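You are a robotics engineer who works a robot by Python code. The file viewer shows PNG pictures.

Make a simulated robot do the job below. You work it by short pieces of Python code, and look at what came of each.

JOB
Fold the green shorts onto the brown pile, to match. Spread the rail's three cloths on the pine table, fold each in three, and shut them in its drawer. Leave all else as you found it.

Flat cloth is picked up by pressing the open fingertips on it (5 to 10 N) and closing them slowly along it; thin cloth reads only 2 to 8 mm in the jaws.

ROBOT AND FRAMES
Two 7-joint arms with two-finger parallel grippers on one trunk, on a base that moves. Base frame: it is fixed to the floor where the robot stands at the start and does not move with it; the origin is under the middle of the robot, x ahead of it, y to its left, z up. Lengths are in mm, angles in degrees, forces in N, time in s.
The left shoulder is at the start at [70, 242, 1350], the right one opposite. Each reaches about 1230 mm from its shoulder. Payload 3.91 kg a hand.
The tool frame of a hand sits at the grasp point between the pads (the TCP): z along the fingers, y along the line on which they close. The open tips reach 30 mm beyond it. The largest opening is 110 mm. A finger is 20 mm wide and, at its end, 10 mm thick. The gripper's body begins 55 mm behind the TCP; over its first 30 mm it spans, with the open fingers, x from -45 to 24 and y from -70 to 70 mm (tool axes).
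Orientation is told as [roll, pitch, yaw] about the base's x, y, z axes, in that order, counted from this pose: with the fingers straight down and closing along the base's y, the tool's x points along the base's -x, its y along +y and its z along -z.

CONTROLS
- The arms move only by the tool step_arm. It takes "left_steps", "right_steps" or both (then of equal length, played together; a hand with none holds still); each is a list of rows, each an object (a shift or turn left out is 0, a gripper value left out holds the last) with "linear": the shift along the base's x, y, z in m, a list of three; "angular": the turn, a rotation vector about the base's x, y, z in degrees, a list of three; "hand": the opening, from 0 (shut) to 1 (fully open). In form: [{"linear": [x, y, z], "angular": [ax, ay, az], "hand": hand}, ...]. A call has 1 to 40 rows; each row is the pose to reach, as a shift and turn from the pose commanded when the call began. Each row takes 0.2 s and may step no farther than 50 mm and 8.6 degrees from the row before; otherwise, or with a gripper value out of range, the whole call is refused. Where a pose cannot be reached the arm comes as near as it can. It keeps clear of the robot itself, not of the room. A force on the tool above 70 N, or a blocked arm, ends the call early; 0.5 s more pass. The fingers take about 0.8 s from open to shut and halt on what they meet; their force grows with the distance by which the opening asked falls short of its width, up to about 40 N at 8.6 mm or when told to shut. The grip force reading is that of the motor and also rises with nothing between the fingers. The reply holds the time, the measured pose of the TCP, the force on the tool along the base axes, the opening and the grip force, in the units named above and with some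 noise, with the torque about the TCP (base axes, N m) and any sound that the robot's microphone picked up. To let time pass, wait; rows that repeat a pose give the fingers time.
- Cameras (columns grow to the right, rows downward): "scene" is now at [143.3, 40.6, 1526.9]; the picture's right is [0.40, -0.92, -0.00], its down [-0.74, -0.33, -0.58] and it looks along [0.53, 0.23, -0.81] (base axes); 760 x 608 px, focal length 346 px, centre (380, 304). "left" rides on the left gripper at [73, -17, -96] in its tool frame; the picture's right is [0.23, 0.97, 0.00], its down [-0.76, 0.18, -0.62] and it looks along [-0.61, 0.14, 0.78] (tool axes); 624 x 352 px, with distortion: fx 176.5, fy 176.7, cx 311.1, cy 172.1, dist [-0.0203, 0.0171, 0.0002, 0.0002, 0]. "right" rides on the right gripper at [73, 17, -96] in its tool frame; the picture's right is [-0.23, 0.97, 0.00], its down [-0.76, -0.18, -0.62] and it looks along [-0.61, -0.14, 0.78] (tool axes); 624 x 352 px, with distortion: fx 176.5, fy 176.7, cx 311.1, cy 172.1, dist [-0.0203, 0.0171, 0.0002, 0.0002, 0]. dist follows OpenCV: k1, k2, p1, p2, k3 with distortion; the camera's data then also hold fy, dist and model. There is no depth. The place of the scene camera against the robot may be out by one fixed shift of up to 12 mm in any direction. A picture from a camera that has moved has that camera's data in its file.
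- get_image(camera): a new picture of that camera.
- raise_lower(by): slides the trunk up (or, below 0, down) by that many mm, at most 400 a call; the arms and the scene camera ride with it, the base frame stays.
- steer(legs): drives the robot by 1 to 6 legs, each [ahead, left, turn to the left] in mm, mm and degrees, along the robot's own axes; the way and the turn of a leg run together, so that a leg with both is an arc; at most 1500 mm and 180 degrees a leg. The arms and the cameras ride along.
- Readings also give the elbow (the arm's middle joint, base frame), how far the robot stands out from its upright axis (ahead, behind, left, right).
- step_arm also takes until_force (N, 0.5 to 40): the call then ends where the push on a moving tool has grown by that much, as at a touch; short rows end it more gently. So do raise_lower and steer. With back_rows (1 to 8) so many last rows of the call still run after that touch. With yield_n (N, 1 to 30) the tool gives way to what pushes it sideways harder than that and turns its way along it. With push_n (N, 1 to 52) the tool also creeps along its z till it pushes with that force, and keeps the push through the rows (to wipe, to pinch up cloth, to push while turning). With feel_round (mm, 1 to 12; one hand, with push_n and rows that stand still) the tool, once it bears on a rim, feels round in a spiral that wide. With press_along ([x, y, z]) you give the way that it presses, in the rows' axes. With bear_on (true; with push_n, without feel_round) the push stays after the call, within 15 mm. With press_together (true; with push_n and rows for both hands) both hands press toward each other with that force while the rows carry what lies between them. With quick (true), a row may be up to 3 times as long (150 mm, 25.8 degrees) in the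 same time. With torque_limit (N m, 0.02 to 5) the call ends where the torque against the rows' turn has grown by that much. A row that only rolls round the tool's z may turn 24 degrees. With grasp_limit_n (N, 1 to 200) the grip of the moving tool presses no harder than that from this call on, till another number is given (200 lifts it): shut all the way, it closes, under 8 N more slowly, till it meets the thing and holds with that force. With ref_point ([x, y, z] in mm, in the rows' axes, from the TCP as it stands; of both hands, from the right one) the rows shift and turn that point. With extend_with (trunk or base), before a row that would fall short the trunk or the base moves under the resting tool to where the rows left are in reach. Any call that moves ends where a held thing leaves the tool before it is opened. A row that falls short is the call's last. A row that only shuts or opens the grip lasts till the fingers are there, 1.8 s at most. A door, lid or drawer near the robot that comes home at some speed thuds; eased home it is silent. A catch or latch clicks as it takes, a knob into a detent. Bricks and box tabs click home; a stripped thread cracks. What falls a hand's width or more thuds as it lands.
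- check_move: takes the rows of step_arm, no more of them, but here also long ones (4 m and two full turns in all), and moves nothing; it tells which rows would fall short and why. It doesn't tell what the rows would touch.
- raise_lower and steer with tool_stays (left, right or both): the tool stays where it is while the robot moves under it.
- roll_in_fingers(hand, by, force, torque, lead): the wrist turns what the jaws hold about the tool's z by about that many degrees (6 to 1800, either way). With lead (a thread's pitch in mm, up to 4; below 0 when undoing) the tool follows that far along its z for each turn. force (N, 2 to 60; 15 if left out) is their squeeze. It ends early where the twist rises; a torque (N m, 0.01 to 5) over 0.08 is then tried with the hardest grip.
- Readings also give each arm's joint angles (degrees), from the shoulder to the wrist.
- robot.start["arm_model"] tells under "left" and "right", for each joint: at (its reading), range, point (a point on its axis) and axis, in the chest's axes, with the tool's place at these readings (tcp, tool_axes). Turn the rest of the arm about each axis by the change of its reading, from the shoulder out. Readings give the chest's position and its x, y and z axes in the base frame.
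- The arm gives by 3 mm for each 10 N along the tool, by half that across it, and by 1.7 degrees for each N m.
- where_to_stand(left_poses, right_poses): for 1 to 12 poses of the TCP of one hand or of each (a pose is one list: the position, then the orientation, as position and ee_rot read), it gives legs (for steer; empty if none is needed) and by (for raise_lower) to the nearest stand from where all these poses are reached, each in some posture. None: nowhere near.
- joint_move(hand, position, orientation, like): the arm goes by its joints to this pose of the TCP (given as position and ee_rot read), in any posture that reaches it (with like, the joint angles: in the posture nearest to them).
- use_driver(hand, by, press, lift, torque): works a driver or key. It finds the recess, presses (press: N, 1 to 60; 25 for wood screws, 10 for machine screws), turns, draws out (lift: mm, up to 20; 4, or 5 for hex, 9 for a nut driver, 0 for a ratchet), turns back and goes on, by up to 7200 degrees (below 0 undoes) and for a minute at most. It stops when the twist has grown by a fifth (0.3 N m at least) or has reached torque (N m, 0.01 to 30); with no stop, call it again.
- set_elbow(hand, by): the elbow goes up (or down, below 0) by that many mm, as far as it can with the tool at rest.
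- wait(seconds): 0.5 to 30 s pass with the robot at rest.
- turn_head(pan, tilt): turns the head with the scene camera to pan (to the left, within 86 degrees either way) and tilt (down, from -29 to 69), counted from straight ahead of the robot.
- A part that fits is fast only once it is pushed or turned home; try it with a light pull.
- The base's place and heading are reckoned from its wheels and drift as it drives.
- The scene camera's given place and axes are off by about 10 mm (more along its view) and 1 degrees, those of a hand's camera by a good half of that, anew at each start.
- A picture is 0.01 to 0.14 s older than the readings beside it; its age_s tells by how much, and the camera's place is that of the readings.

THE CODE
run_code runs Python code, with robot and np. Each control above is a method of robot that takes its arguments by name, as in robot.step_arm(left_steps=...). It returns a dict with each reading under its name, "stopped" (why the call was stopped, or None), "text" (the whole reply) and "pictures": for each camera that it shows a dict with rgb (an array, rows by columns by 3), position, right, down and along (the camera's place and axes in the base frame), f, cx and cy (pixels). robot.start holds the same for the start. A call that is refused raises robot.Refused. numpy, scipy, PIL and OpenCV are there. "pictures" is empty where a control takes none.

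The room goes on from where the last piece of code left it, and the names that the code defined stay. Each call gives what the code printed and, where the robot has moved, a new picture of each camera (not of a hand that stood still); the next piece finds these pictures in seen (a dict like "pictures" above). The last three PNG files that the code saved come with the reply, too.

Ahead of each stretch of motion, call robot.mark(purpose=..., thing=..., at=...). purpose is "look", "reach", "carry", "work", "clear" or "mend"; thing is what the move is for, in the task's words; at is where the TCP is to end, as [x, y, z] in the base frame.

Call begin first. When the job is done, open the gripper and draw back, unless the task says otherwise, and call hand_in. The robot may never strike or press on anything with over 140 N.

Request:
begin()

```text
The code runs in /workdir/runs/start0.
time_s: 0.0
left_position: [496.4, 406.5, 873.2]
left_ee_rot: [-0.1, 0.1, 0.0]
left_wrist_force: [0.0, 0.0, 0.0]
left_ft_torque: [0.0, 0.0, 0.0]
left_grip_width: 110.2
left_grip_force: 0.1
left_joint angles: [-3.7, 59.3, -17.3, 127.3, 53.0, -93.1, 40.0]
left_elbow: [87.0, 702.0, 1063.0]
right_position: [884.3, -65.1, 841.6]
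right_ee_rot: [0.0, 0.1, 0.0]
right_wrist_force: [0.0, 0.0, 0.0]
right_ft_torque: [0.0, 0.0, 0.0]
right_grip_width: 110.2
right_grip_force: 0.1
right_joint angles: [41.8, 10.6, -38.5, 72.7, 32.1, -101.1, 32.7]
right_elbow: [449.0, -319.0, 970.0]
trunk travel left (down, up): [-795.0, 145.0]
robot x, y, heading: [-0.8, -0.1, -0.1]
stands out: [940.0, 270.0, 810.0, 410.0]
chest position: [10.3, 4.2, 1349.1]
chest axes: [[1.0, 0.0, -0.0076], [0.0, 1.0, -0.0031], [0.0076, 0.0031, 1.0]]
head pan, tilt: [23.7, 53.9]
at 0 s; pictures: scene, right, left
```

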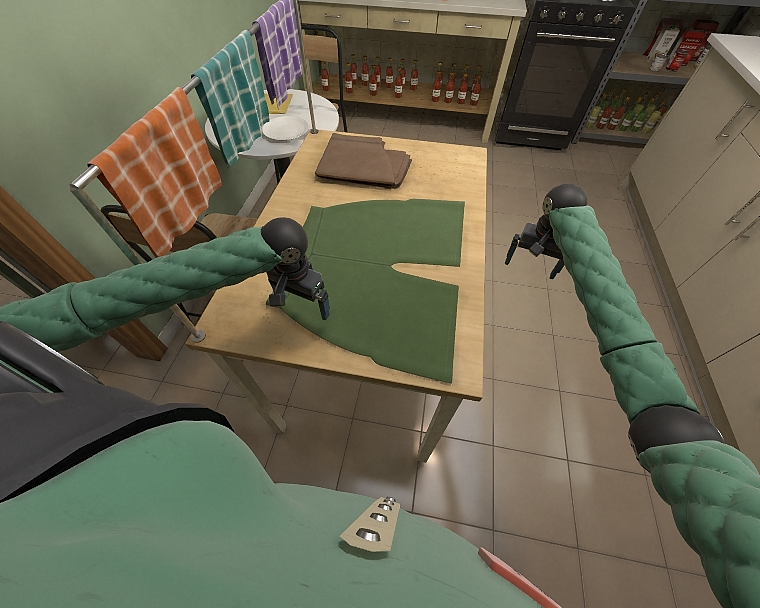

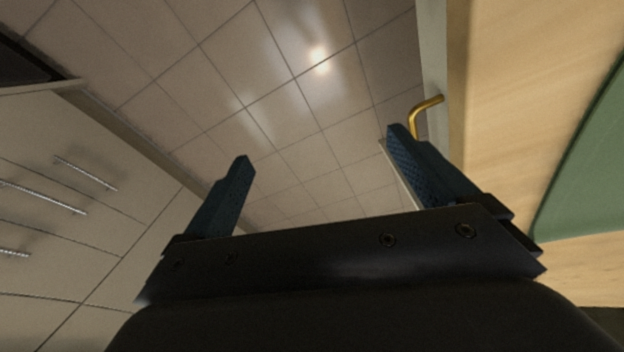

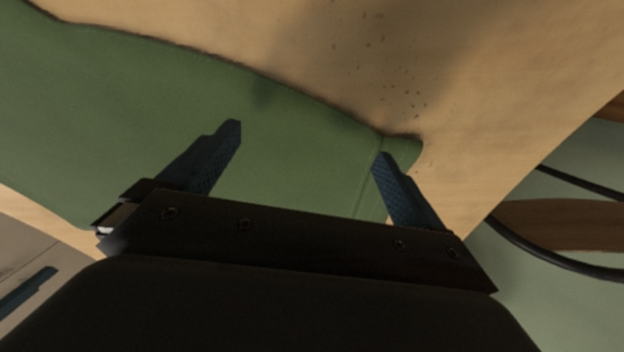

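```python
from PIL import Image
import cv2, json
print(robot.start.keys())
for k,v in robot.start.items():
    if k not in ('pictures',): print(k, ':', v if k!='text' else '')
p=robot.start['pictures']
for c in p:
    print(c,{k:v for k,v in p[c].items() if k!='rgb'})
im=p['scene']['rgb']
Image.fromarray(im).crop((170,100,520,420)).resize((1400,1280),Image.LANCZOS).save('a.png')
Image.fromarray(im).crop((40,0,360,360)).resize((1280,1440),Image.LANCZOS).save('b.png')
```

```text
dict_keys(['stopped', 'text', 'time_s', 'left_position', 'left_ee_rot', 'left_wrist_force', 'left_ft_torque', 'left_grip_width', 'left_grip_force', 'left_joint angles', 'left_elbow', 'right_position', 'right_ee_rot', 'right_wrist_force', 'right_ft_torque', 'right_grip_width', 'right_grip_force', 'right_joint angles', 'right_elbow', 'trunk travel left (down, up)', 'robot x, y, heading', 'stands out', 'chest position', 'chest axes', 'head pan, tilt', 'pictures', 'arm_model'])
stopped : None
text : 
time_s : 0.0
left_position : [496.4, 406.5, 873.2]
left_ee_rot : [-0.1, 0.1, 0.0]
left_wrist_force : [0.0, 0.0, 0.0]
left_ft_torque : [0.0, 0.0, 0.0]
left_grip_width : 110.2
left_grip_force : 0.1
left_joint angles : [-3.7, 59.3, -17.3, 127.3, 53.0, -93.1, 40.0]
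left_elbow : [87.0, 702.0, 1063.0]
right_position : [884.3, -65.1, 841.6]
right_ee_rot : [0.0, 0.1, 0.0]
right_wrist_force : [0.0, 0.0, 0.0]
right_ft_torque : [0.0, 0.0, 0.0]
right_grip_width : 110.2
right_grip_force : 0.1
right_joint angles : [41.8, 10.6, -38.5, 72.7, 32.1, -101.1, 32.7]
right_elbow : [449.0, -319.0, 970.0]
trunk travel left (down, up) : [-795.0, 145.0]
robot x, y, heading : [-0.8, -0.1, -0.1]
stands out : [940.0, 270.0, 810.0, 410.0]
chest position : [10.3, 4.2, 1349.1]
chest axes : [[1.0, 0.0, -0.0076], [0.0, 1.0, -0.0031], [0.0076, 0.0031, 1.0]]
head pan, tilt : [23.7, 53.9]
arm_model : {'left': {'at': [-3.73, 59.32, -17.28, 127.34, 52.97, -93.07, 40.05], 'range': [[-66.0, 170.0], [-23.0, 147.0], [-147.0, 147.0], [2.0, 144.0], [-164.0, 164.0], [-115.0, 115.0], [-172.0, 172.0]], 'point': [[59.7, 151.6, 1.7], [59.7, 238.3, 1.9], [54.9, 378.1, -80.3], [78.7, 698.7, -283.6], [221.0, 618.1, -295.8], [480.3, 400.0, -275.3], [481.1, 400.3, -330.3]], 'axis': [[0.0, -1.0, -0.0031], [0.9984, 0.0002, -0.0574], [0.0293, -0.8616, 0.5067], [-0.3437, -0.4847, -0.8043], [-0.764, 0.6424, -0.0606], [-0.6429, -0.7658, -0.0126], [-0.0136, -0.0051, 0.9999]], 'slides': [False, False, False, False, False, False, False], 'tcp': [482.9, 401.0, -465.3], 'tool_axes': [[-0.9999, -0.0005, -0.0136], [-0.0006, 1.0, 0.0051], [0.0136, 0.0051, -0.9999]]}, 'right': {'at': [41.83, 10.59, -38.48, 72.72, 32.12, -101.11, 32.65], 'range': [[-66.0, 170.0], [-23.0, 147.0], [-147.0, 147.0], [2.0, 144.0], [-164.0, 164.0], [-115.0, 115.0], [-172.0, 172.0]], 'point': [[59.7, -160.1, 0.7], [59.7, -246.7, 0.4], [167.0, -276.2, -117.7], [441.6, -322.2, -376.8], [589.2, -250.9, -374.3], [868.6, -71.4, -303.9], [869.4, -71.1, -358.9]], 'axis': [[0.0, -1.0, -0.0031], [-0.74, 0.0021, -0.6726], [0.6611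, -0.1815, -0.728], [0.3637, -0.7711, 0.5226], [0.823, 0.5288, 0.2075], [0.54, -0.8416, 0.003], [0.0144, 0.0057, -0.9999]], 'slides': [False, False, False, False, False, False, False], 'tcp': [871.3, -70.3, -493.9], 'tool_axes': [[-0.9999, -0.0006, -0.0144], [-0.0007, 1.0, 0.0057], [0.0144, 0.0057, -0.9999]]}}
scene {'position': array([ 143.3,   40.6, 1526.9]), 'right': array([ 4.014e-01, -9.159e-01, -2.000e-04]), 'down': array([-0.7444, -0.3261, -0.5827]), 'along': array([ 0.5337,  0.234 , -0.8127]), 'f': 346.1, 'cx': 380.0, 'cy': 304.0, 'age_s': 0.017}
right {'position': array([811.5, -47.4, 936.4]), 'right': array([0.2264, 0.974 , 0.    ]), 'down': array([ 0.7621, -0.1771,  0.6228]), 'along': array([ 0.6067, -0.1411, -0.7823]), 'f': 176.5, 'cx': 311.1, 'cy': 172.1, 'fy': 176.7, 'dist': array([-0.0203,  0.0171,  0.0002,  0.0002,  0.    ]), 'model': 'radial', 'age_s': 0.021}
left {'position': array([423.7, 390. , 968.6]), 'right': array([-0.228 ,  0.9736,  0.    ]), 'down': array([0.7623, 0.1784, 0.6222]), 'along': array([ 0.6058,  0.1419, -0.7829]), 'f': 176.5, 'cx': 311.1, 'cy': 172.1, 'fy': 176.7, 'dist': array([-0.0203,  0.0171,  0.0002,  0.0002,  0.    ]), 'model': 'radial', 'age_s': 0.039}
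at 0 s; pictures: a.png, b.png
```

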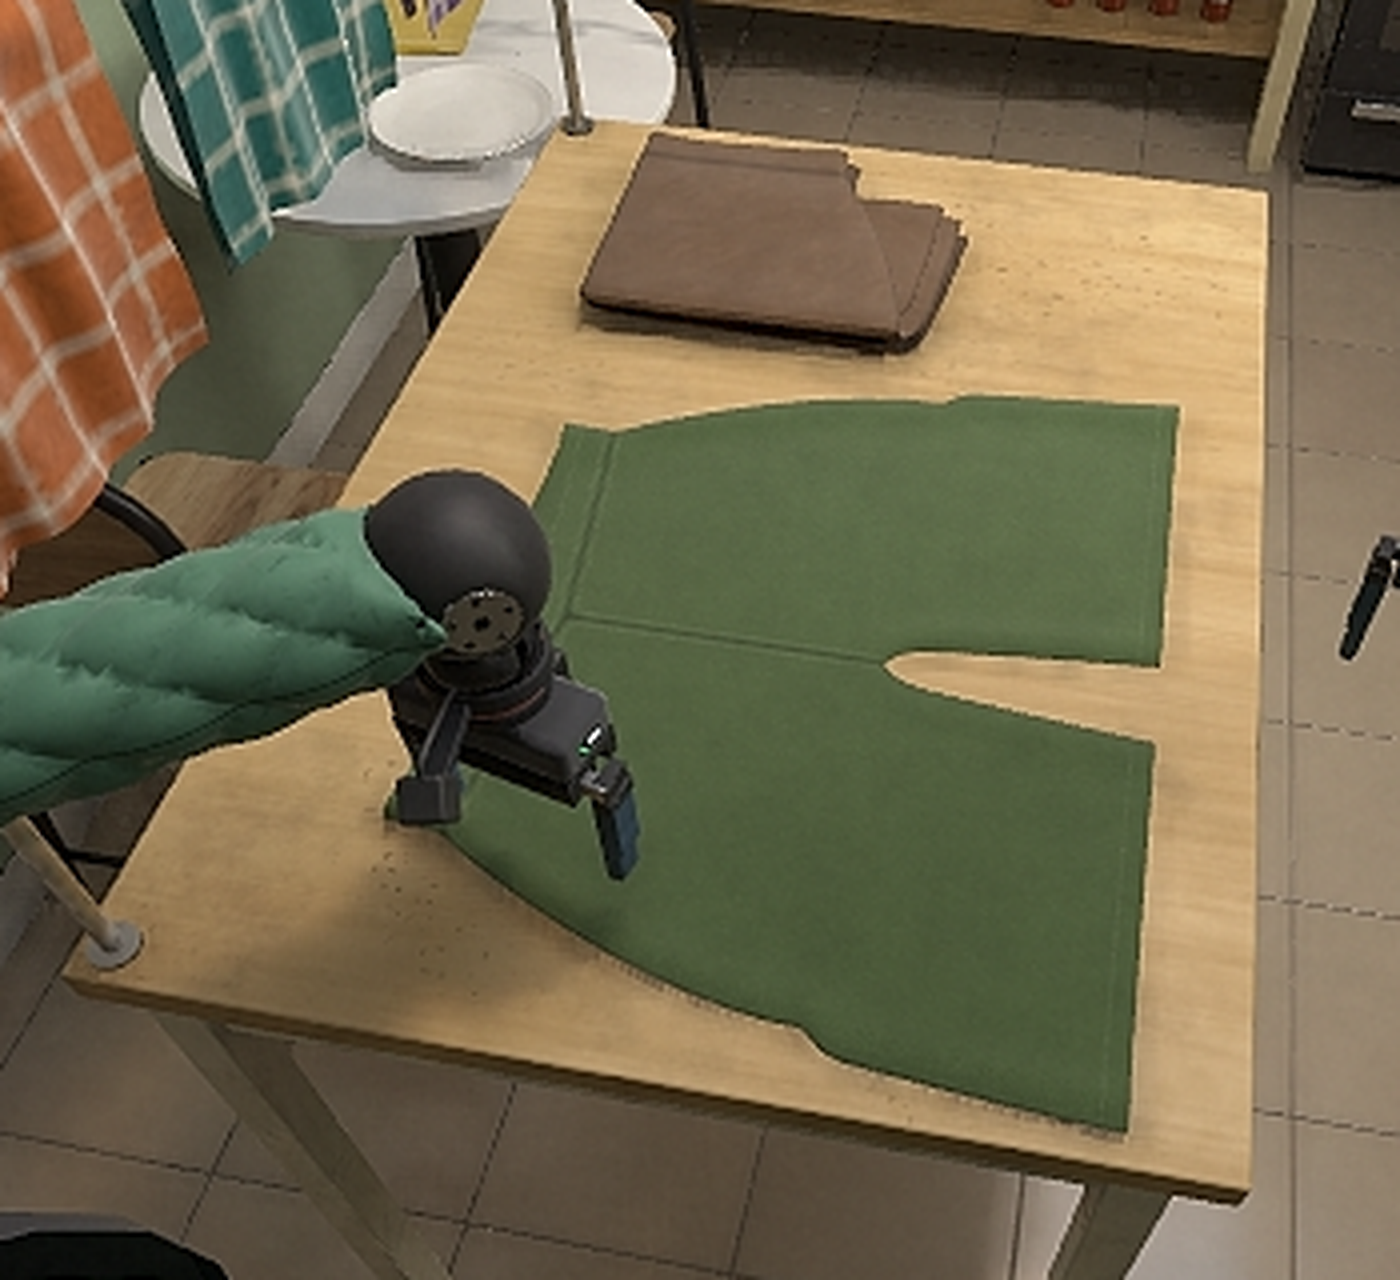

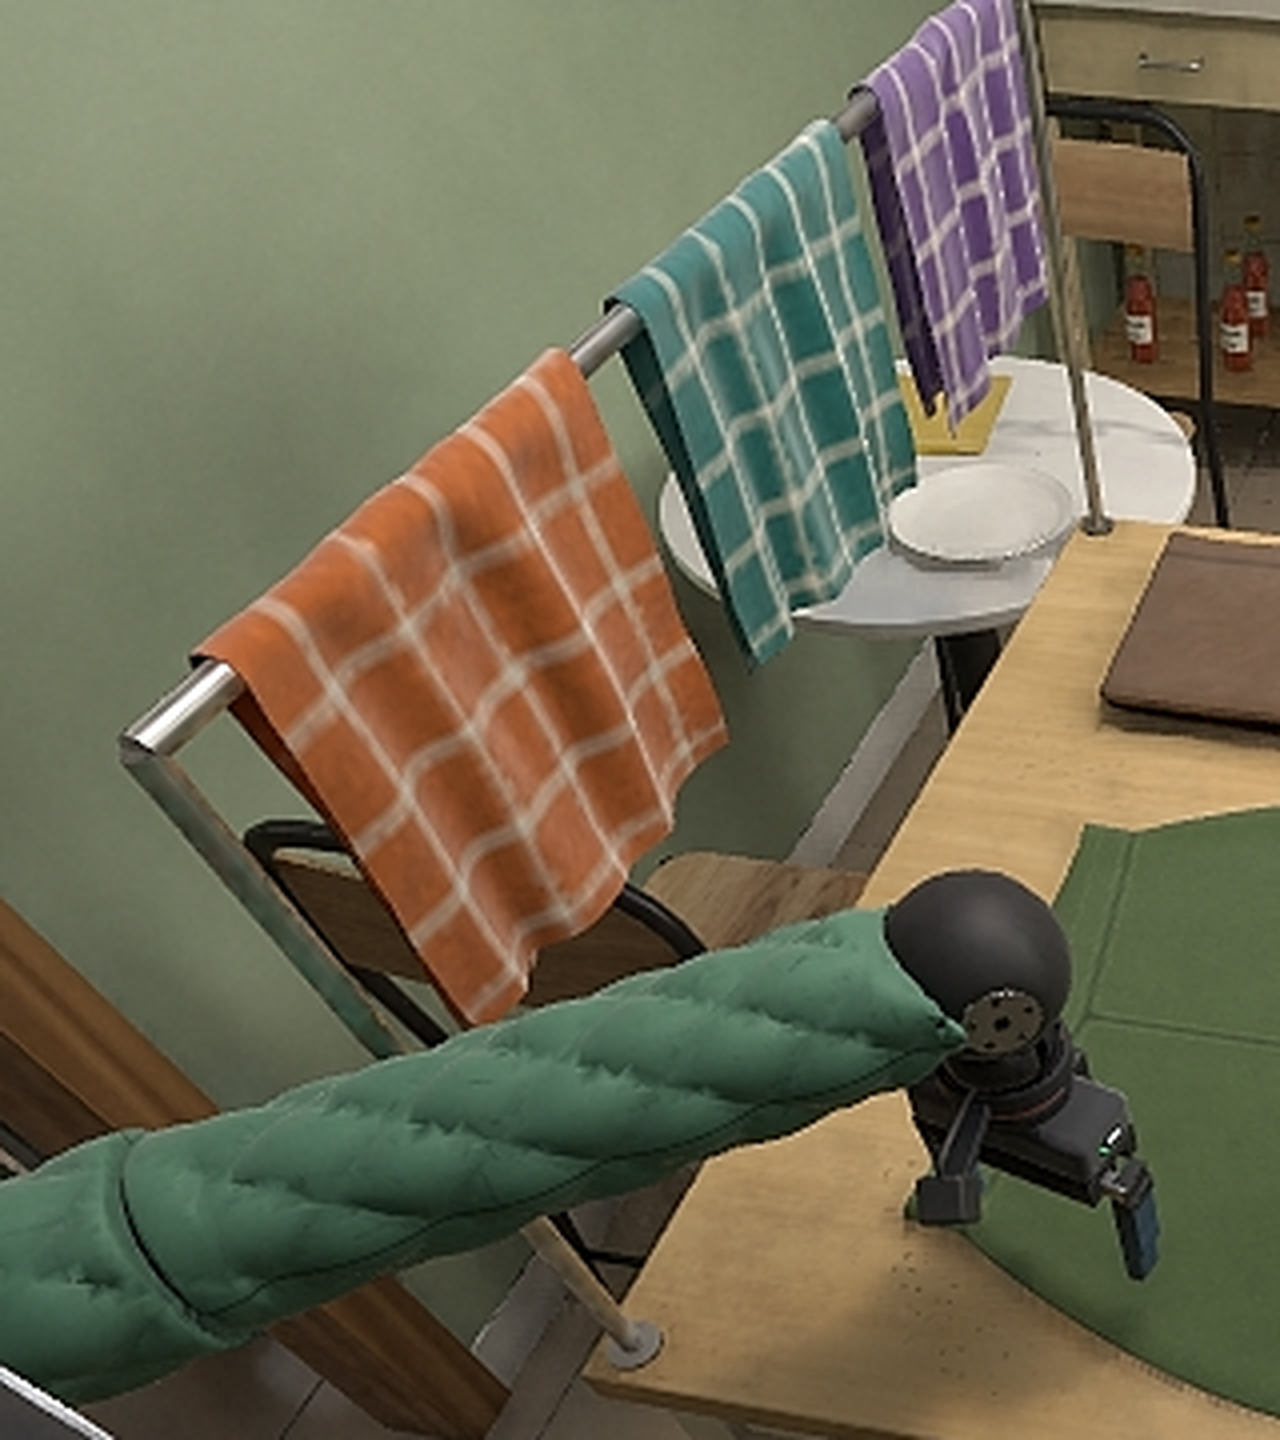

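```python
def ray(c,u,v):
    if 'dist' in c and c.get('dist') is not None:
        K=np.array([[c['f'],0,c['cx']],[0,c.get('fy',c['f']),c['cy']],[0,0,1]])
        q=cv2.undistortPoints(np.array([[[u,v]]],float),K,np.array(c['dist'],float))[0,0]
    else: q=np.array([(u-c['cx'])/c['f'],(v-c['cy'])/c['f']])
    d=np.array(c['along'])+q[0]*np.array(c['right'])+q[1]*np.array(c['down'])
    return np.array(c['position'],float),d/np.linalg.norm(d)
def onz(c,u,v,z):
    o,d=ray(c,u,v); return o+d*(z-o[2])/d[2]
def proj(c,P):
    P=np.atleast_2d(np.array(P,float))-np.array(c['position'])
    x=P@np.array(c['right']);y=P@np.array(c['down']);z=P@np.array(c['along'])
    z=np.where(z<1,np.nan,z)
    x=x/z;y=y/z
    if 'dist' in c and c.get('dist') is not None:
        k1,k2,p1,p2,k3=c['dist'];r2=x*x+y*y;s=1+k1*r2+k2*r2**2+k3*r2**3
        x,y=x*s+2*p1*x*y+p2*(r2+2*x*x),y*s+p1*(r2+2*y*y)+2*p2*x*y
    return np.stack([c['cx']+c['f']*x,c['cy']+c.get('fy',c['f'])*y],1)
def tri(*obs):
    A=np.zeros((3,3));b=np.zeros(3);R=[]
    for c,u,v in obs:
        o,d=ray(c,u,v);M=np.eye(3)-np.outer(d,d);A+=M;b+=M@o;R.append((o,d))
    P=np.linalg.solve(A,b)
    return P.round(1),[round(float(np.linalg.norm(np.cross(P-o,d))),1) for o,d in R]
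def big(c,name,box=None,s=2):
    im=Image.fromarray(c['rgb'])
    if box: im=im.crop(box)
    im.resize((int(im.width*s),int(im.height*s)),Image.LANCZOS).save(name)
S0=p['scene'];L0=p['left'];R0=p['right']
big(L0,'a.png',s=2.5);big(R0,'b.png',s=2.5);big(S0,'c.png',(300,120,430,200),10)
```

```text
at 0 s; pictures: a.png, b.png, c.png
```

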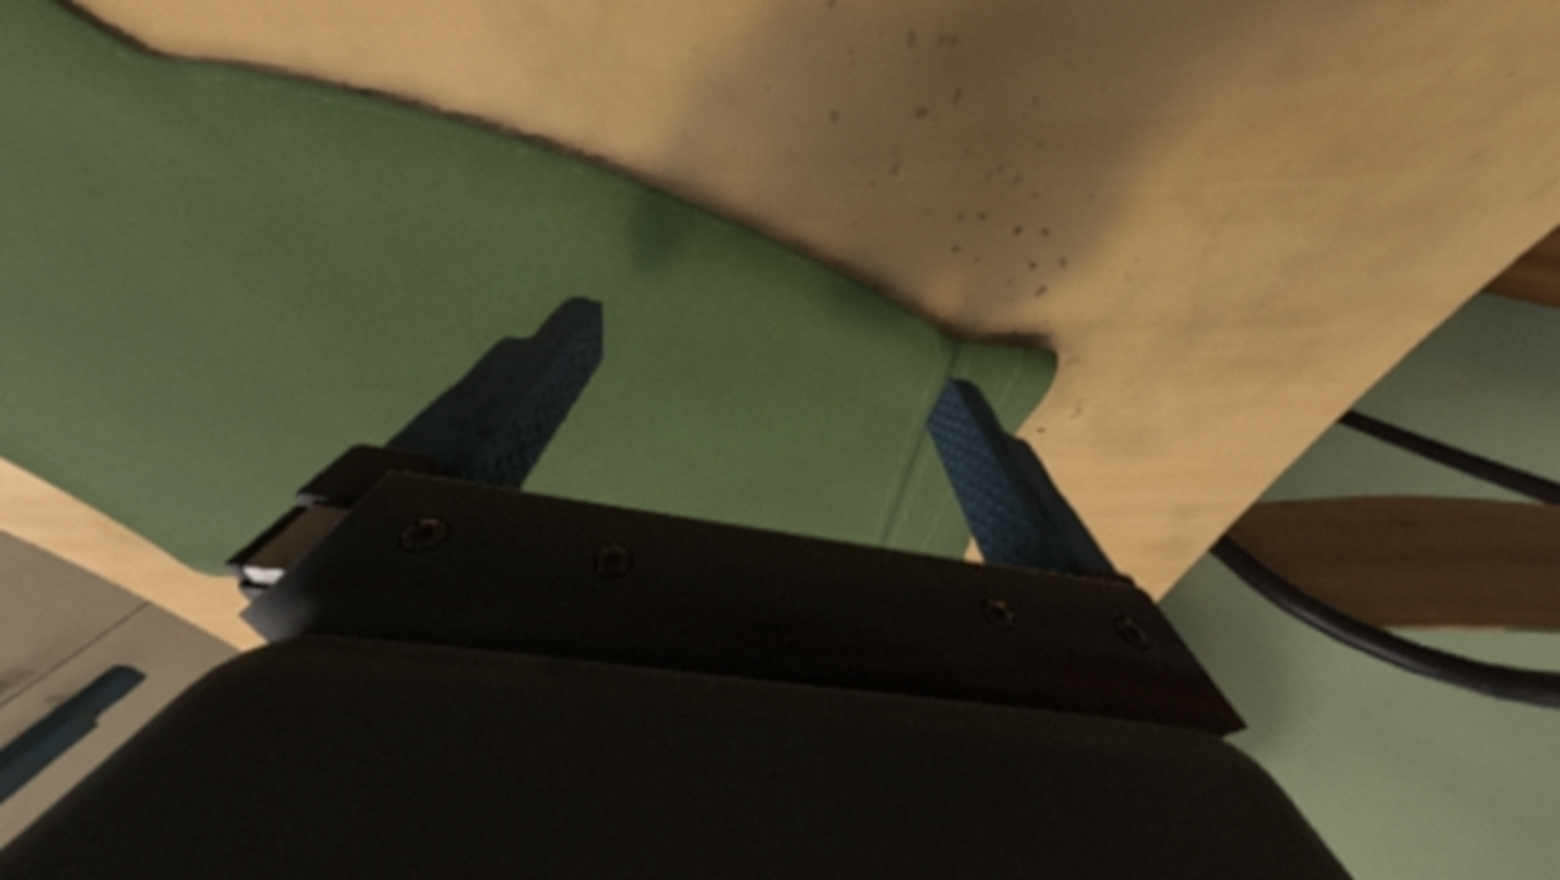

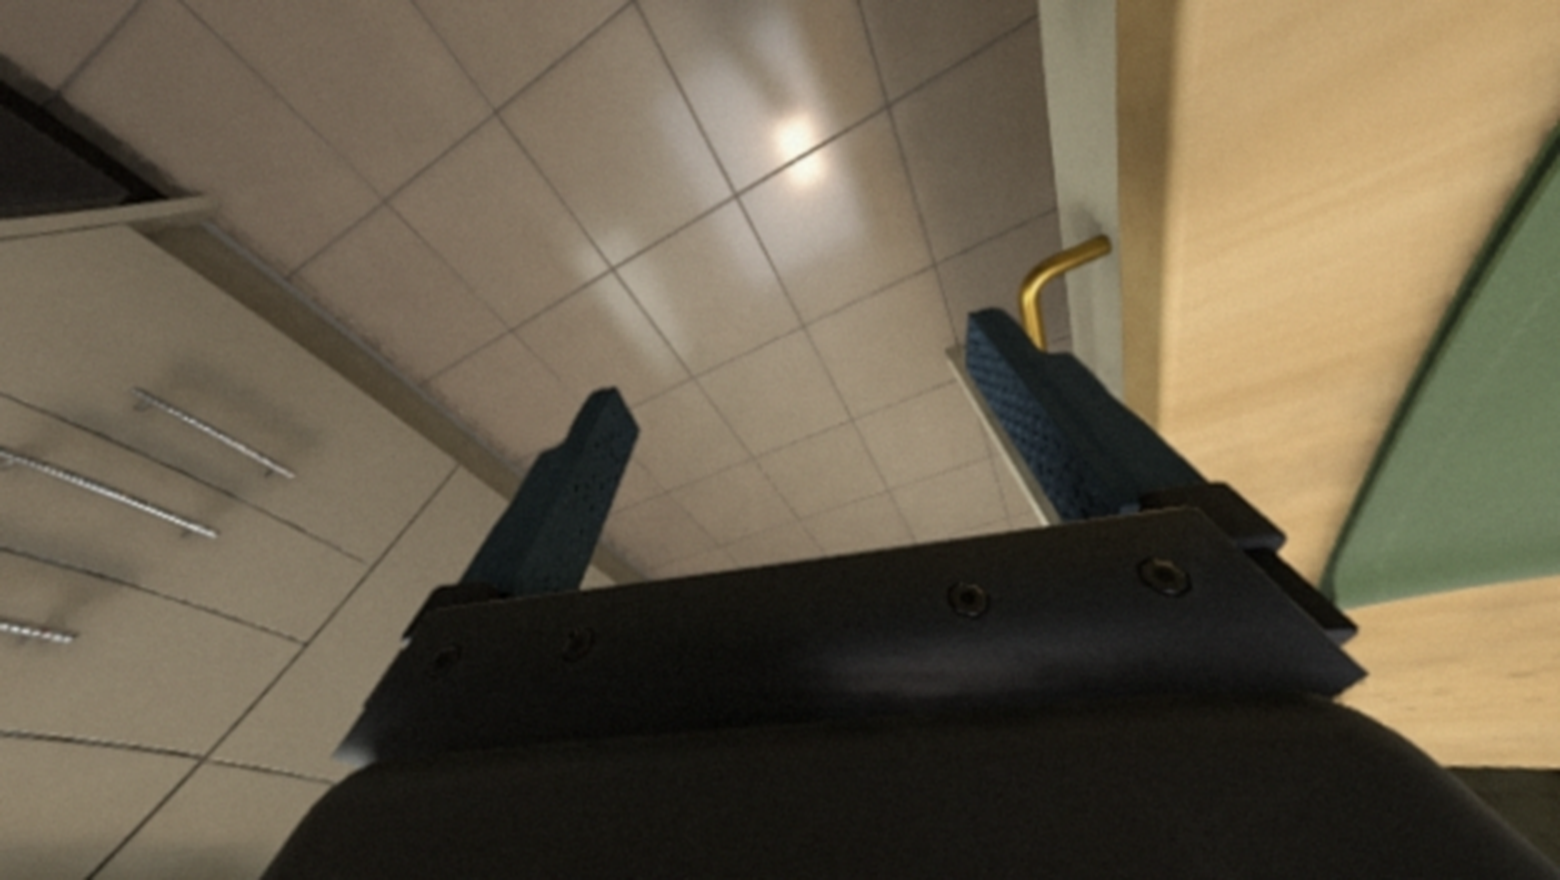

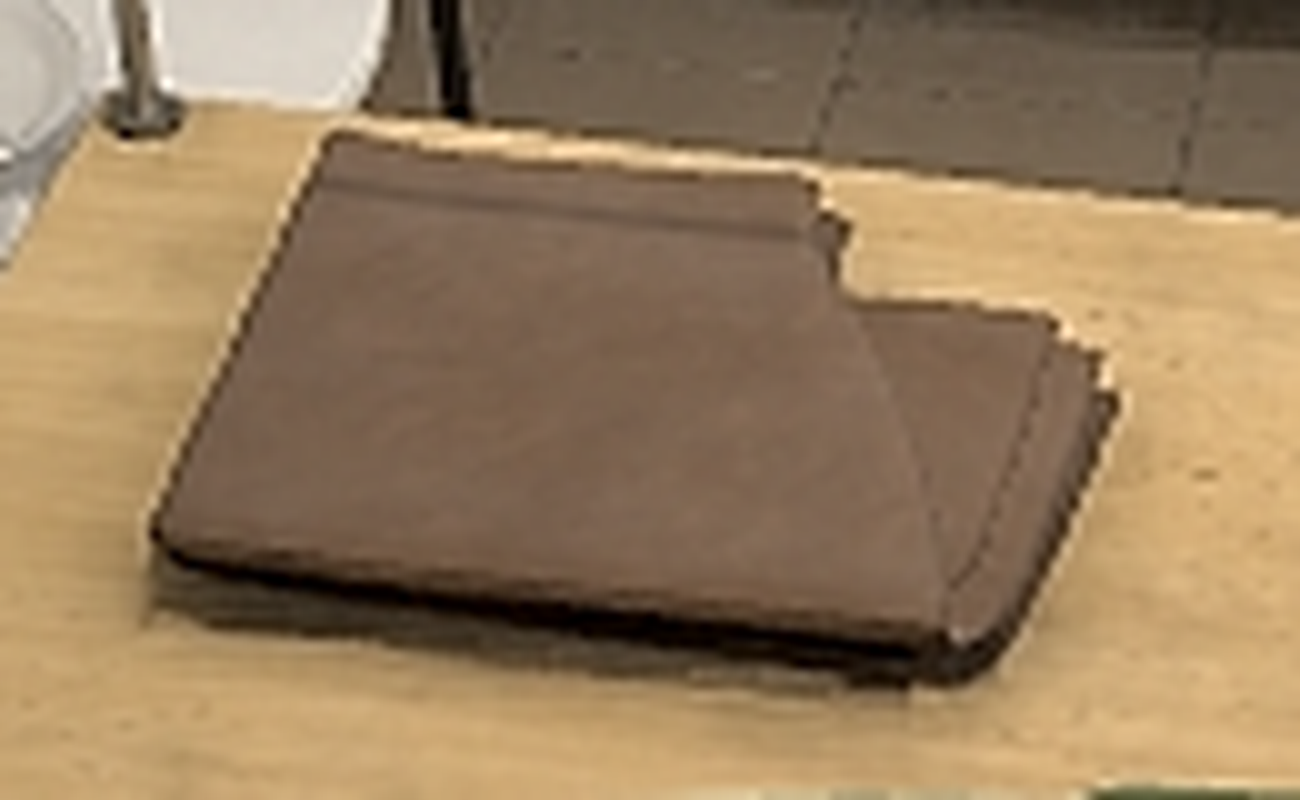

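```python
print(tri((S0,266.7,304.2),(L0,422.5,138)))
print(tri((S0,371.2,357.2),(L0,64,22)))
print(tri((S0,464.6,201.5),(R0,533,244)))
print(tri((S0,464.6,201.5),(L0,82,229)))
def ortho(c,z,x0,x1,y0,y1,s=1.0,name='o.png',grid=100):
    # up=+x, left=+y
    xs=np.arange(x1,x0,-1/s);ys=np.arange(y1,y0,-1/s)
    X,Y=np.meshgrid(xs,ys,indexing='ij')
    uv=proj(c,np.stack([X.ravel(),Y.ravel(),np.full(X.size,z)],1))
    uv=np.nan_to_num(uv,nan=-10).astype(np.float32)
    o=cv2.remap(c['rgb'],uv[:,0].reshape(X.shape),uv[:,1].reshape(X.shape),cv2.INTER_CUBIC)
    o=np.ascontiguousarray(o)
    if grid:
        ov=o.copy()
        for x in np.arange(np.ceil(x0/grid)*grid,x1,grid):
            r=int((x1-x)*s);cv2.line(ov,(0,r),(o.shape[1],r),(255,255,255),1);cv2.putText(o,str(int(x)),(2,r-2),0,0.5,(255,255,0),1);cv2.putText(ov,str(int(x)),(2,r-2),0,0.5,(255,255,0),1)
        for y in np.arange(np.ceil(y0/grid)*grid,y1,grid):
            r=int((y1-y)*s);cv2.line(ov,(r,0),(r,o.shape[0]),(255,255,255),1);cv2.putText(o,str(int(y)),(r+2,14),0,0.5,(255,255,0),1);cv2.putText(ov,str(int(y)),(r+2,14),0,0.5,(255,255,0),1)
        o=cv2.addWeighted(o,0.7,ov,0.3,0)
    if name: Image.fromarray(o).save(name)
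    return o
ortho(S0,780,100,1700,-300,1100,0.9);
```

```text
(array([450.1, 448.6, 900.2]), [3.5, 3.5])
(array([469.6, 209.5, 793.2]), [5.9, 5.9])
(array([1063.2,  157.9,  829.4]), [5.5, 5.5])
(array([811.2, 112.3, 889.7]), [110.2, 110.2])
at 0 s; pictures: o.png
```

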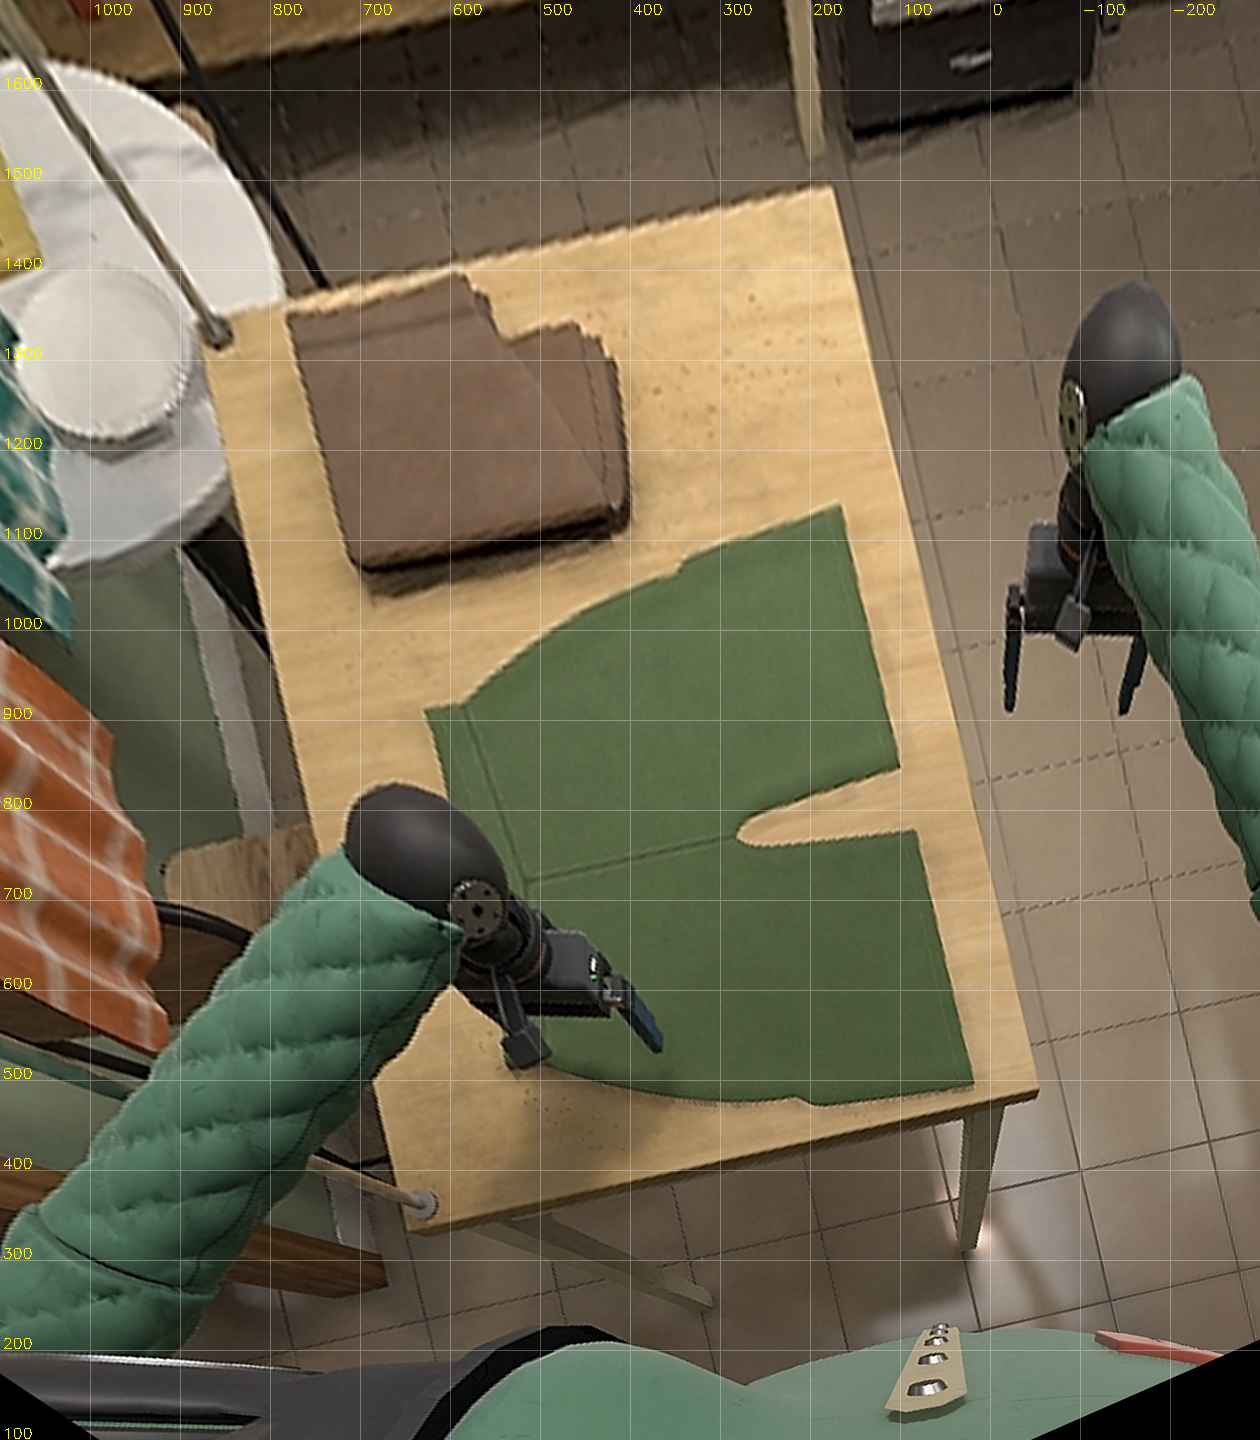

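```python
rows=[]
for z in (790,810,830):
    a=ortho(S0,z,350,1200,-100,700,0.55,None);b=ortho(L0,z,350,1200,-100,700,0.55,None);c=ortho(R0,z,350,1200,-100,700,0.55,None)
    rows.append(np.hstack([a,b,c]))
Image.fromarray(np.vstack(rows)).save('o.png')
print(onz(S0,423,461,0),onz(S0,280,432,0))
for z in (790,810,830):
    print(z,onz(S0,482,398,z),onz(S0,487,148,z),onz(S0,186,344,z), 'R edge',onz(R0,1175/2.5,0,z),onz(R0,1160/2.5,420/2.5,z))
```

```text
[491.89144388   1.30188487   0.        ] [354.80303407 602.01469151   0.        ]
790 [484.6656258  -53.87862349 790.        ] [1473.89056182  171.64152594  790.        ] [329.77482254 634.94063712 790.        ] R edge [819.55874518  47.26242124 790.        ] [955.88078721  83.23435828 790.        ]
810 [475.40071535 -51.31440519 810.        ] [1437.77736975  168.08496397  810.        ] [324.71376072 618.80980154 810.        ] R edge [818.45782371  34.33039648 810.        ] [936.15663595  65.38813447 810.        ]
830 [466.13580489 -48.75018688 830.        ] [1401.66417768  164.528402    830.        ] [319.65269891 602.67896595 830.        ] R edge [817.35690224  21.39837172 830.        ] [916.4324847   47.54191067 830.        ]
at 0 s; pictures: o.png
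```

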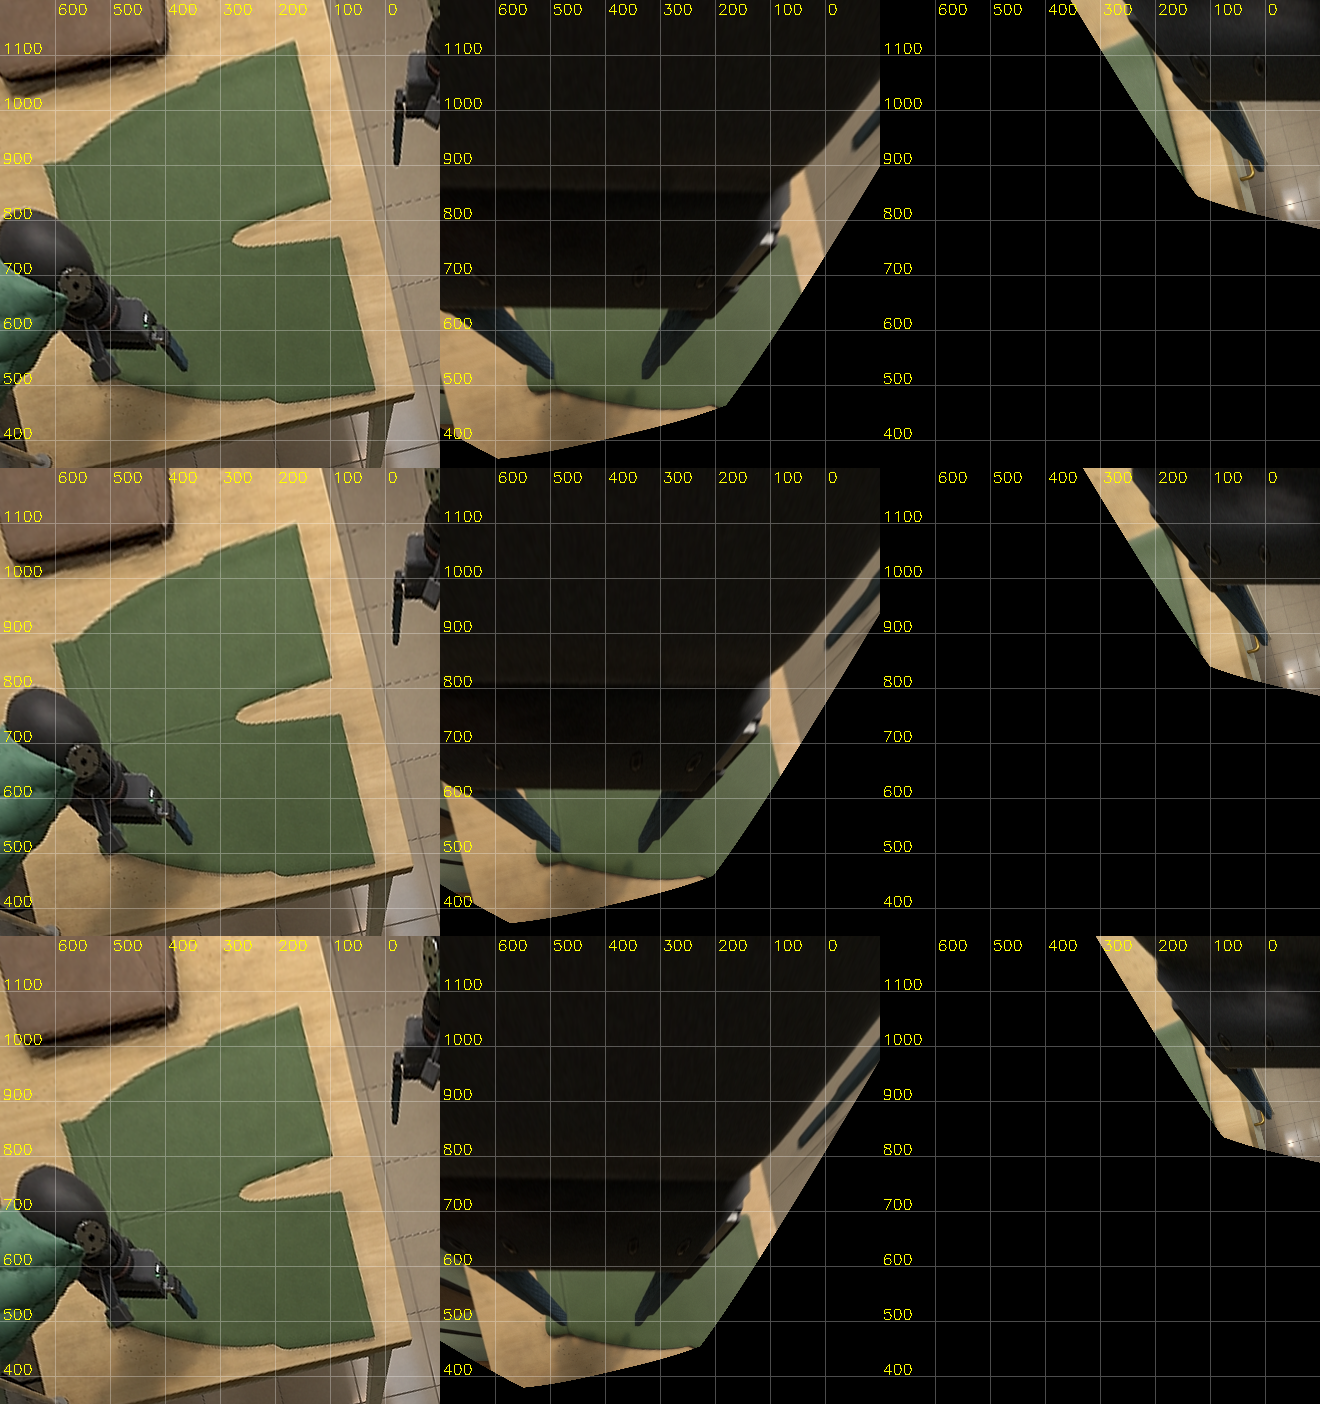

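```python
for uv in [(628,190),(700,320),(755,440),(497,143),(570,150),(484,143)]:
    print(uv,onz(S0,*uv,0).round())
print('counter top',onz(S0,710,37,900).round(),onz(S0,760,90,900).round())
robot.mark(purpose="look",thing="aisle in front of the pine table's drawer",at=[884,-65,842])
r=robot.turn_head(pan=-50,tilt=48)
print(r['text'])
```

```text
(628, 190) [2766. -734.    0.]
(700, 320) [ 1726. -1101.     0.]
(755, 440) [ 1134. -1259.     0.]
(497, 143) [3006.  255.    0.]
(570, 150) [3137. -301.    0.]
(484, 143) [2964.  352.    0.]
counter top [2715. -628.  900.] [2130. -749.  900.]
time_s: 1.9
left_position: [496.5, 406.9, 873.5]
left_ee_rot: [-0.1, 0.2, 0.0]
left_wrist_force: [-0.1, 0.1, 0.1]
left_ft_torque: [-0.02, -0.01, 0.0]
left_grip_width: 110.2
left_grip_force: 0.0
left_joint angles: [-3.7, 59.4, -17.2, 127.3, 53.1, -93.1, 40.0]
left_elbow: [87.0, 702.0, 1063.0]
right_position: [884.2, -65.4, 841.4]
right_ee_rot: [-0.1, 0.1, 0.0]
right_wrist_force: [-0.1, 0.3, -0.1]
right_ft_torque: [-0.03, -0.02, 0.0]
right_grip_width: 110.2
right_grip_force: 0.0
right_joint angles: [41.8, 10.6, -38.5, 72.7, 32.1, -101.2, 32.6]
right_elbow: [449.0, -319.0, 970.0]
trunk travel left (down, up): [-795.0, 145.0]
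robot x, y, heading: [-0.8, -0.1, -0.1]
stands out: [940.0, 270.0, 810.0, 410.0]
chest position: [10.3, 4.2, 1349.1]
chest axes: [[1.0, 0.0, -0.0076], [0.0, 1.0, -0.0031], [0.0076, 0.0031, 1.0]]
head pan, tilt: [-49.9, 48.1]
at 2 s; pictures: scene
```

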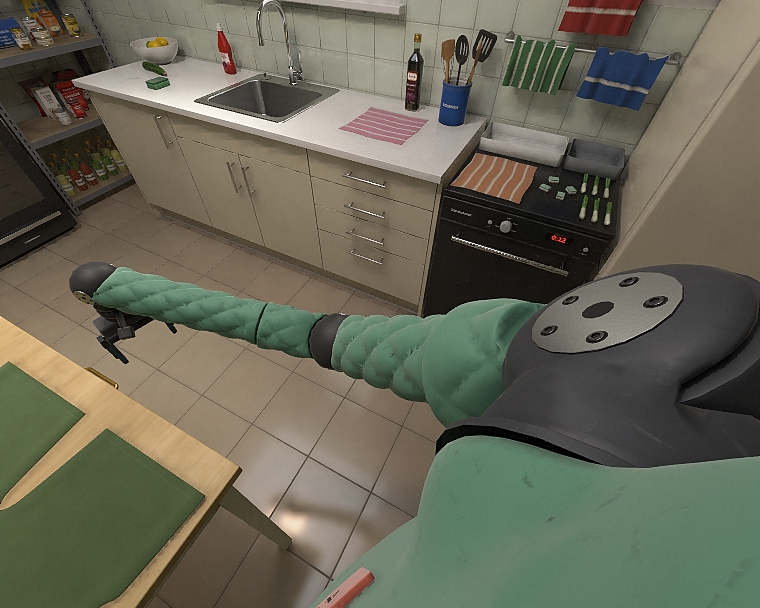

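```python
from scipy.spatial.transform import Rotation as Rot
S1=seen['scene']
R0m=np.array([[-1,0,0],[0,1,0],[0,0,-1.]])
def toolR(rpy): return Rot.from_euler('xyz',rpy,degrees=True).as_matrix()@R0m
def tips(r,h):
    R=toolR(r[h+'_ee_rot']);P=np.array(r[h+'_position']);w=r[h+'_grip_width']/2
    out=[]
    for s in (1,-1):
        out.append([P+R@np.array([x,s*(w+t),30]) for x,t in ((-10,0),(10,0),(10,10),(-10,10))])
    return np.array(out)
def overlay(c,polys,box,s,name=None,col=(255,0,0)):
    im=np.array(Image.fromarray(c['rgb']).crop(box).resize(((box[2]-box[0])*s,(box[3]-box[1])*s),Image.LANCZOS))
    for q in polys:
        uv=(proj(c,q)-np.array(box[:2])+0.5)*s
        if np.isnan(uv).any(): continue
        cv2.polylines(im,[uv.round().astype(np.int32)],True,col,1)
    if name: Image.fromarray(im).save(name)
    return im
st=robot.start
a=overlay(S0,tips(st,'right'),(495,230,575,290),8)
b=overlay(S0,tips(st,'left'),(260,270,340,330),8)
c=overlay(S1,tips(r,'right'),(100,310,180,370),8)
d=overlay(S1,[],(70,350,150,410),8)
Image.fromarray(np.vstack([np.hstack([a,b]),np.hstack([c,d])])).save('a.png')
a=overlay(L0,tips(st,'left'),(180,90,460,230),4);b=overlay(R0,tips(st,'right'),(180,90,460,230),4)
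Image.fromarray(np.vstack([a,b])).save('b.png')
```

```text
at 2 s; pictures: a.png, b.png
```

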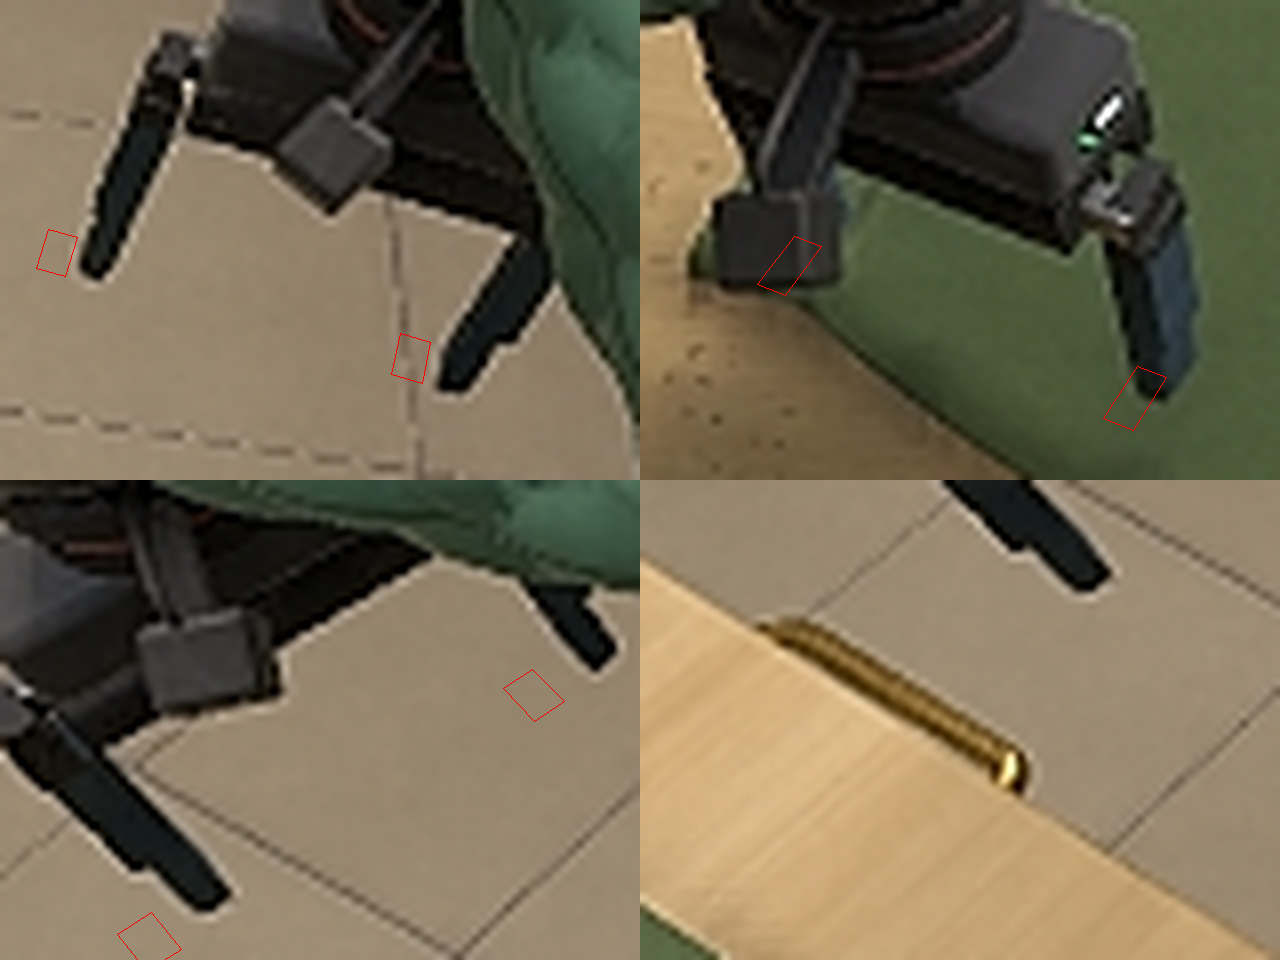

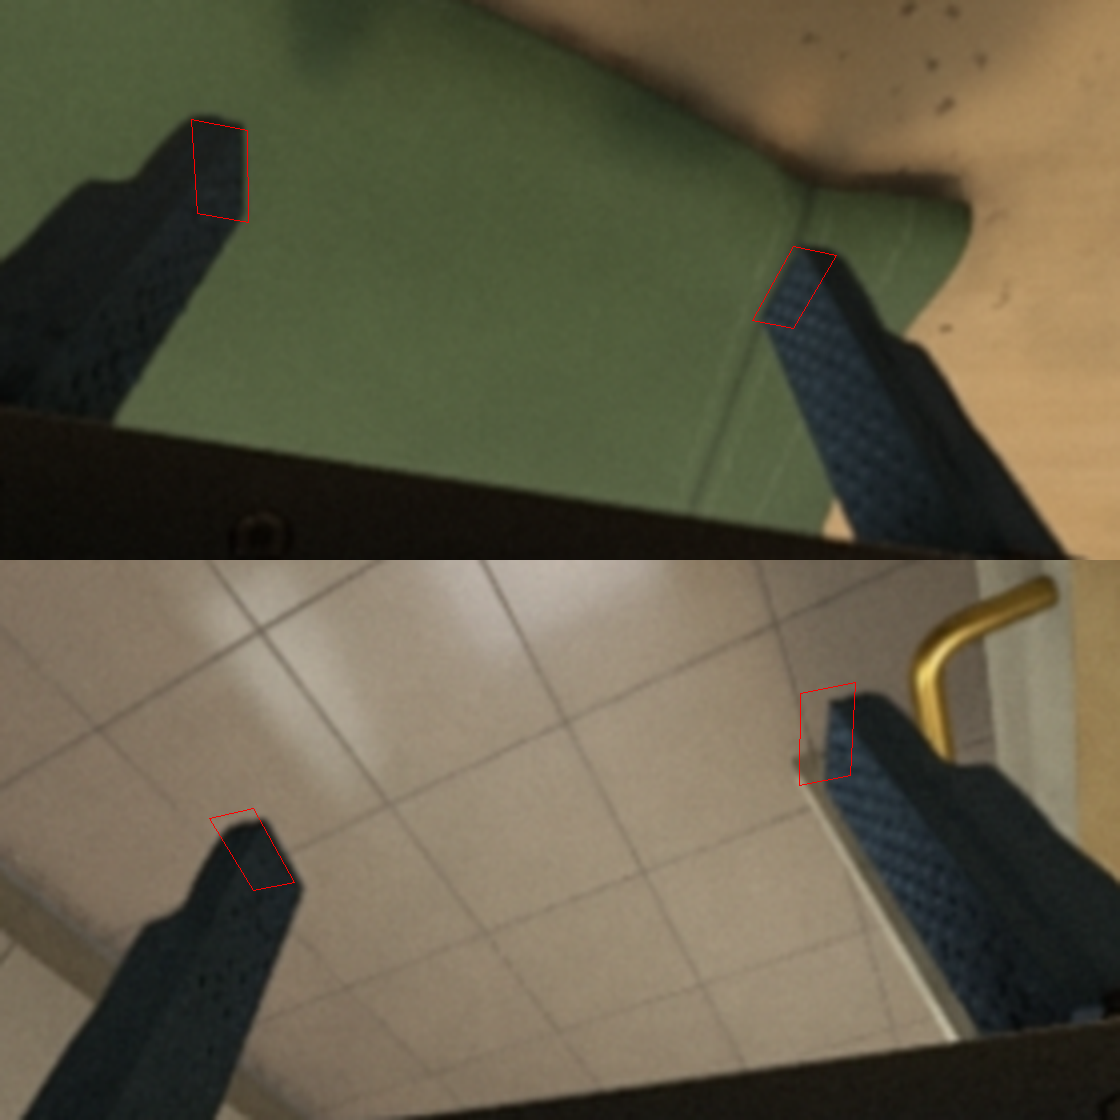

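```python
def crops(items,name,half=12,s=12,cols=5):
    tiles=[]
    for c,u,v in items:
        u0,v0=int(round(u))-half,int(round(v))-half
        im=np.array(Image.fromarray(c['rgb']).crop((u0,v0,u0+2*half+1,v0+2*half+1)).resize(((2*half+1)*s,)*2,Image.BICUBIC))
        x,y=int((u-u0+.5)*s),int((v-v0+.5)*s)
        cv2.drawMarker(im,(x,y),(255,0,0),cv2.MARKER_CROSS,14,1)
        cv2.putText(im,f'{u:.1f},{v:.1f}',(3,14),0,0.5,(255,255,0),1)
        tiles.append(im)
    while len(tiles)%cols: tiles.append(np.zeros_like(tiles[0]))
    Image.fromarray(np.vstack([np.hstack(tiles[i:i+cols]) for i in range(0,len(tiles),cols)])).save(name)
crops([(S0,482,397),(S0,451.5,382),(S0,458.3,285.5),(S0,459.5,266),(S0,464.6,201.5),
       (S1,242,468),(S1,206,498),(S1,107,429),(S1,85,414),(S1,9,361),
       (S0,391,266),(S0,371,357),(S0,266.5,303.5),(S0,311,206),(S0,487,148),
       (L0,86,229),(L0,64,22),(L0,422.5,141),(R0,533,243),(S0,186,344)],'a.png')
```

```text
at 2 s; pictures: a.png
```

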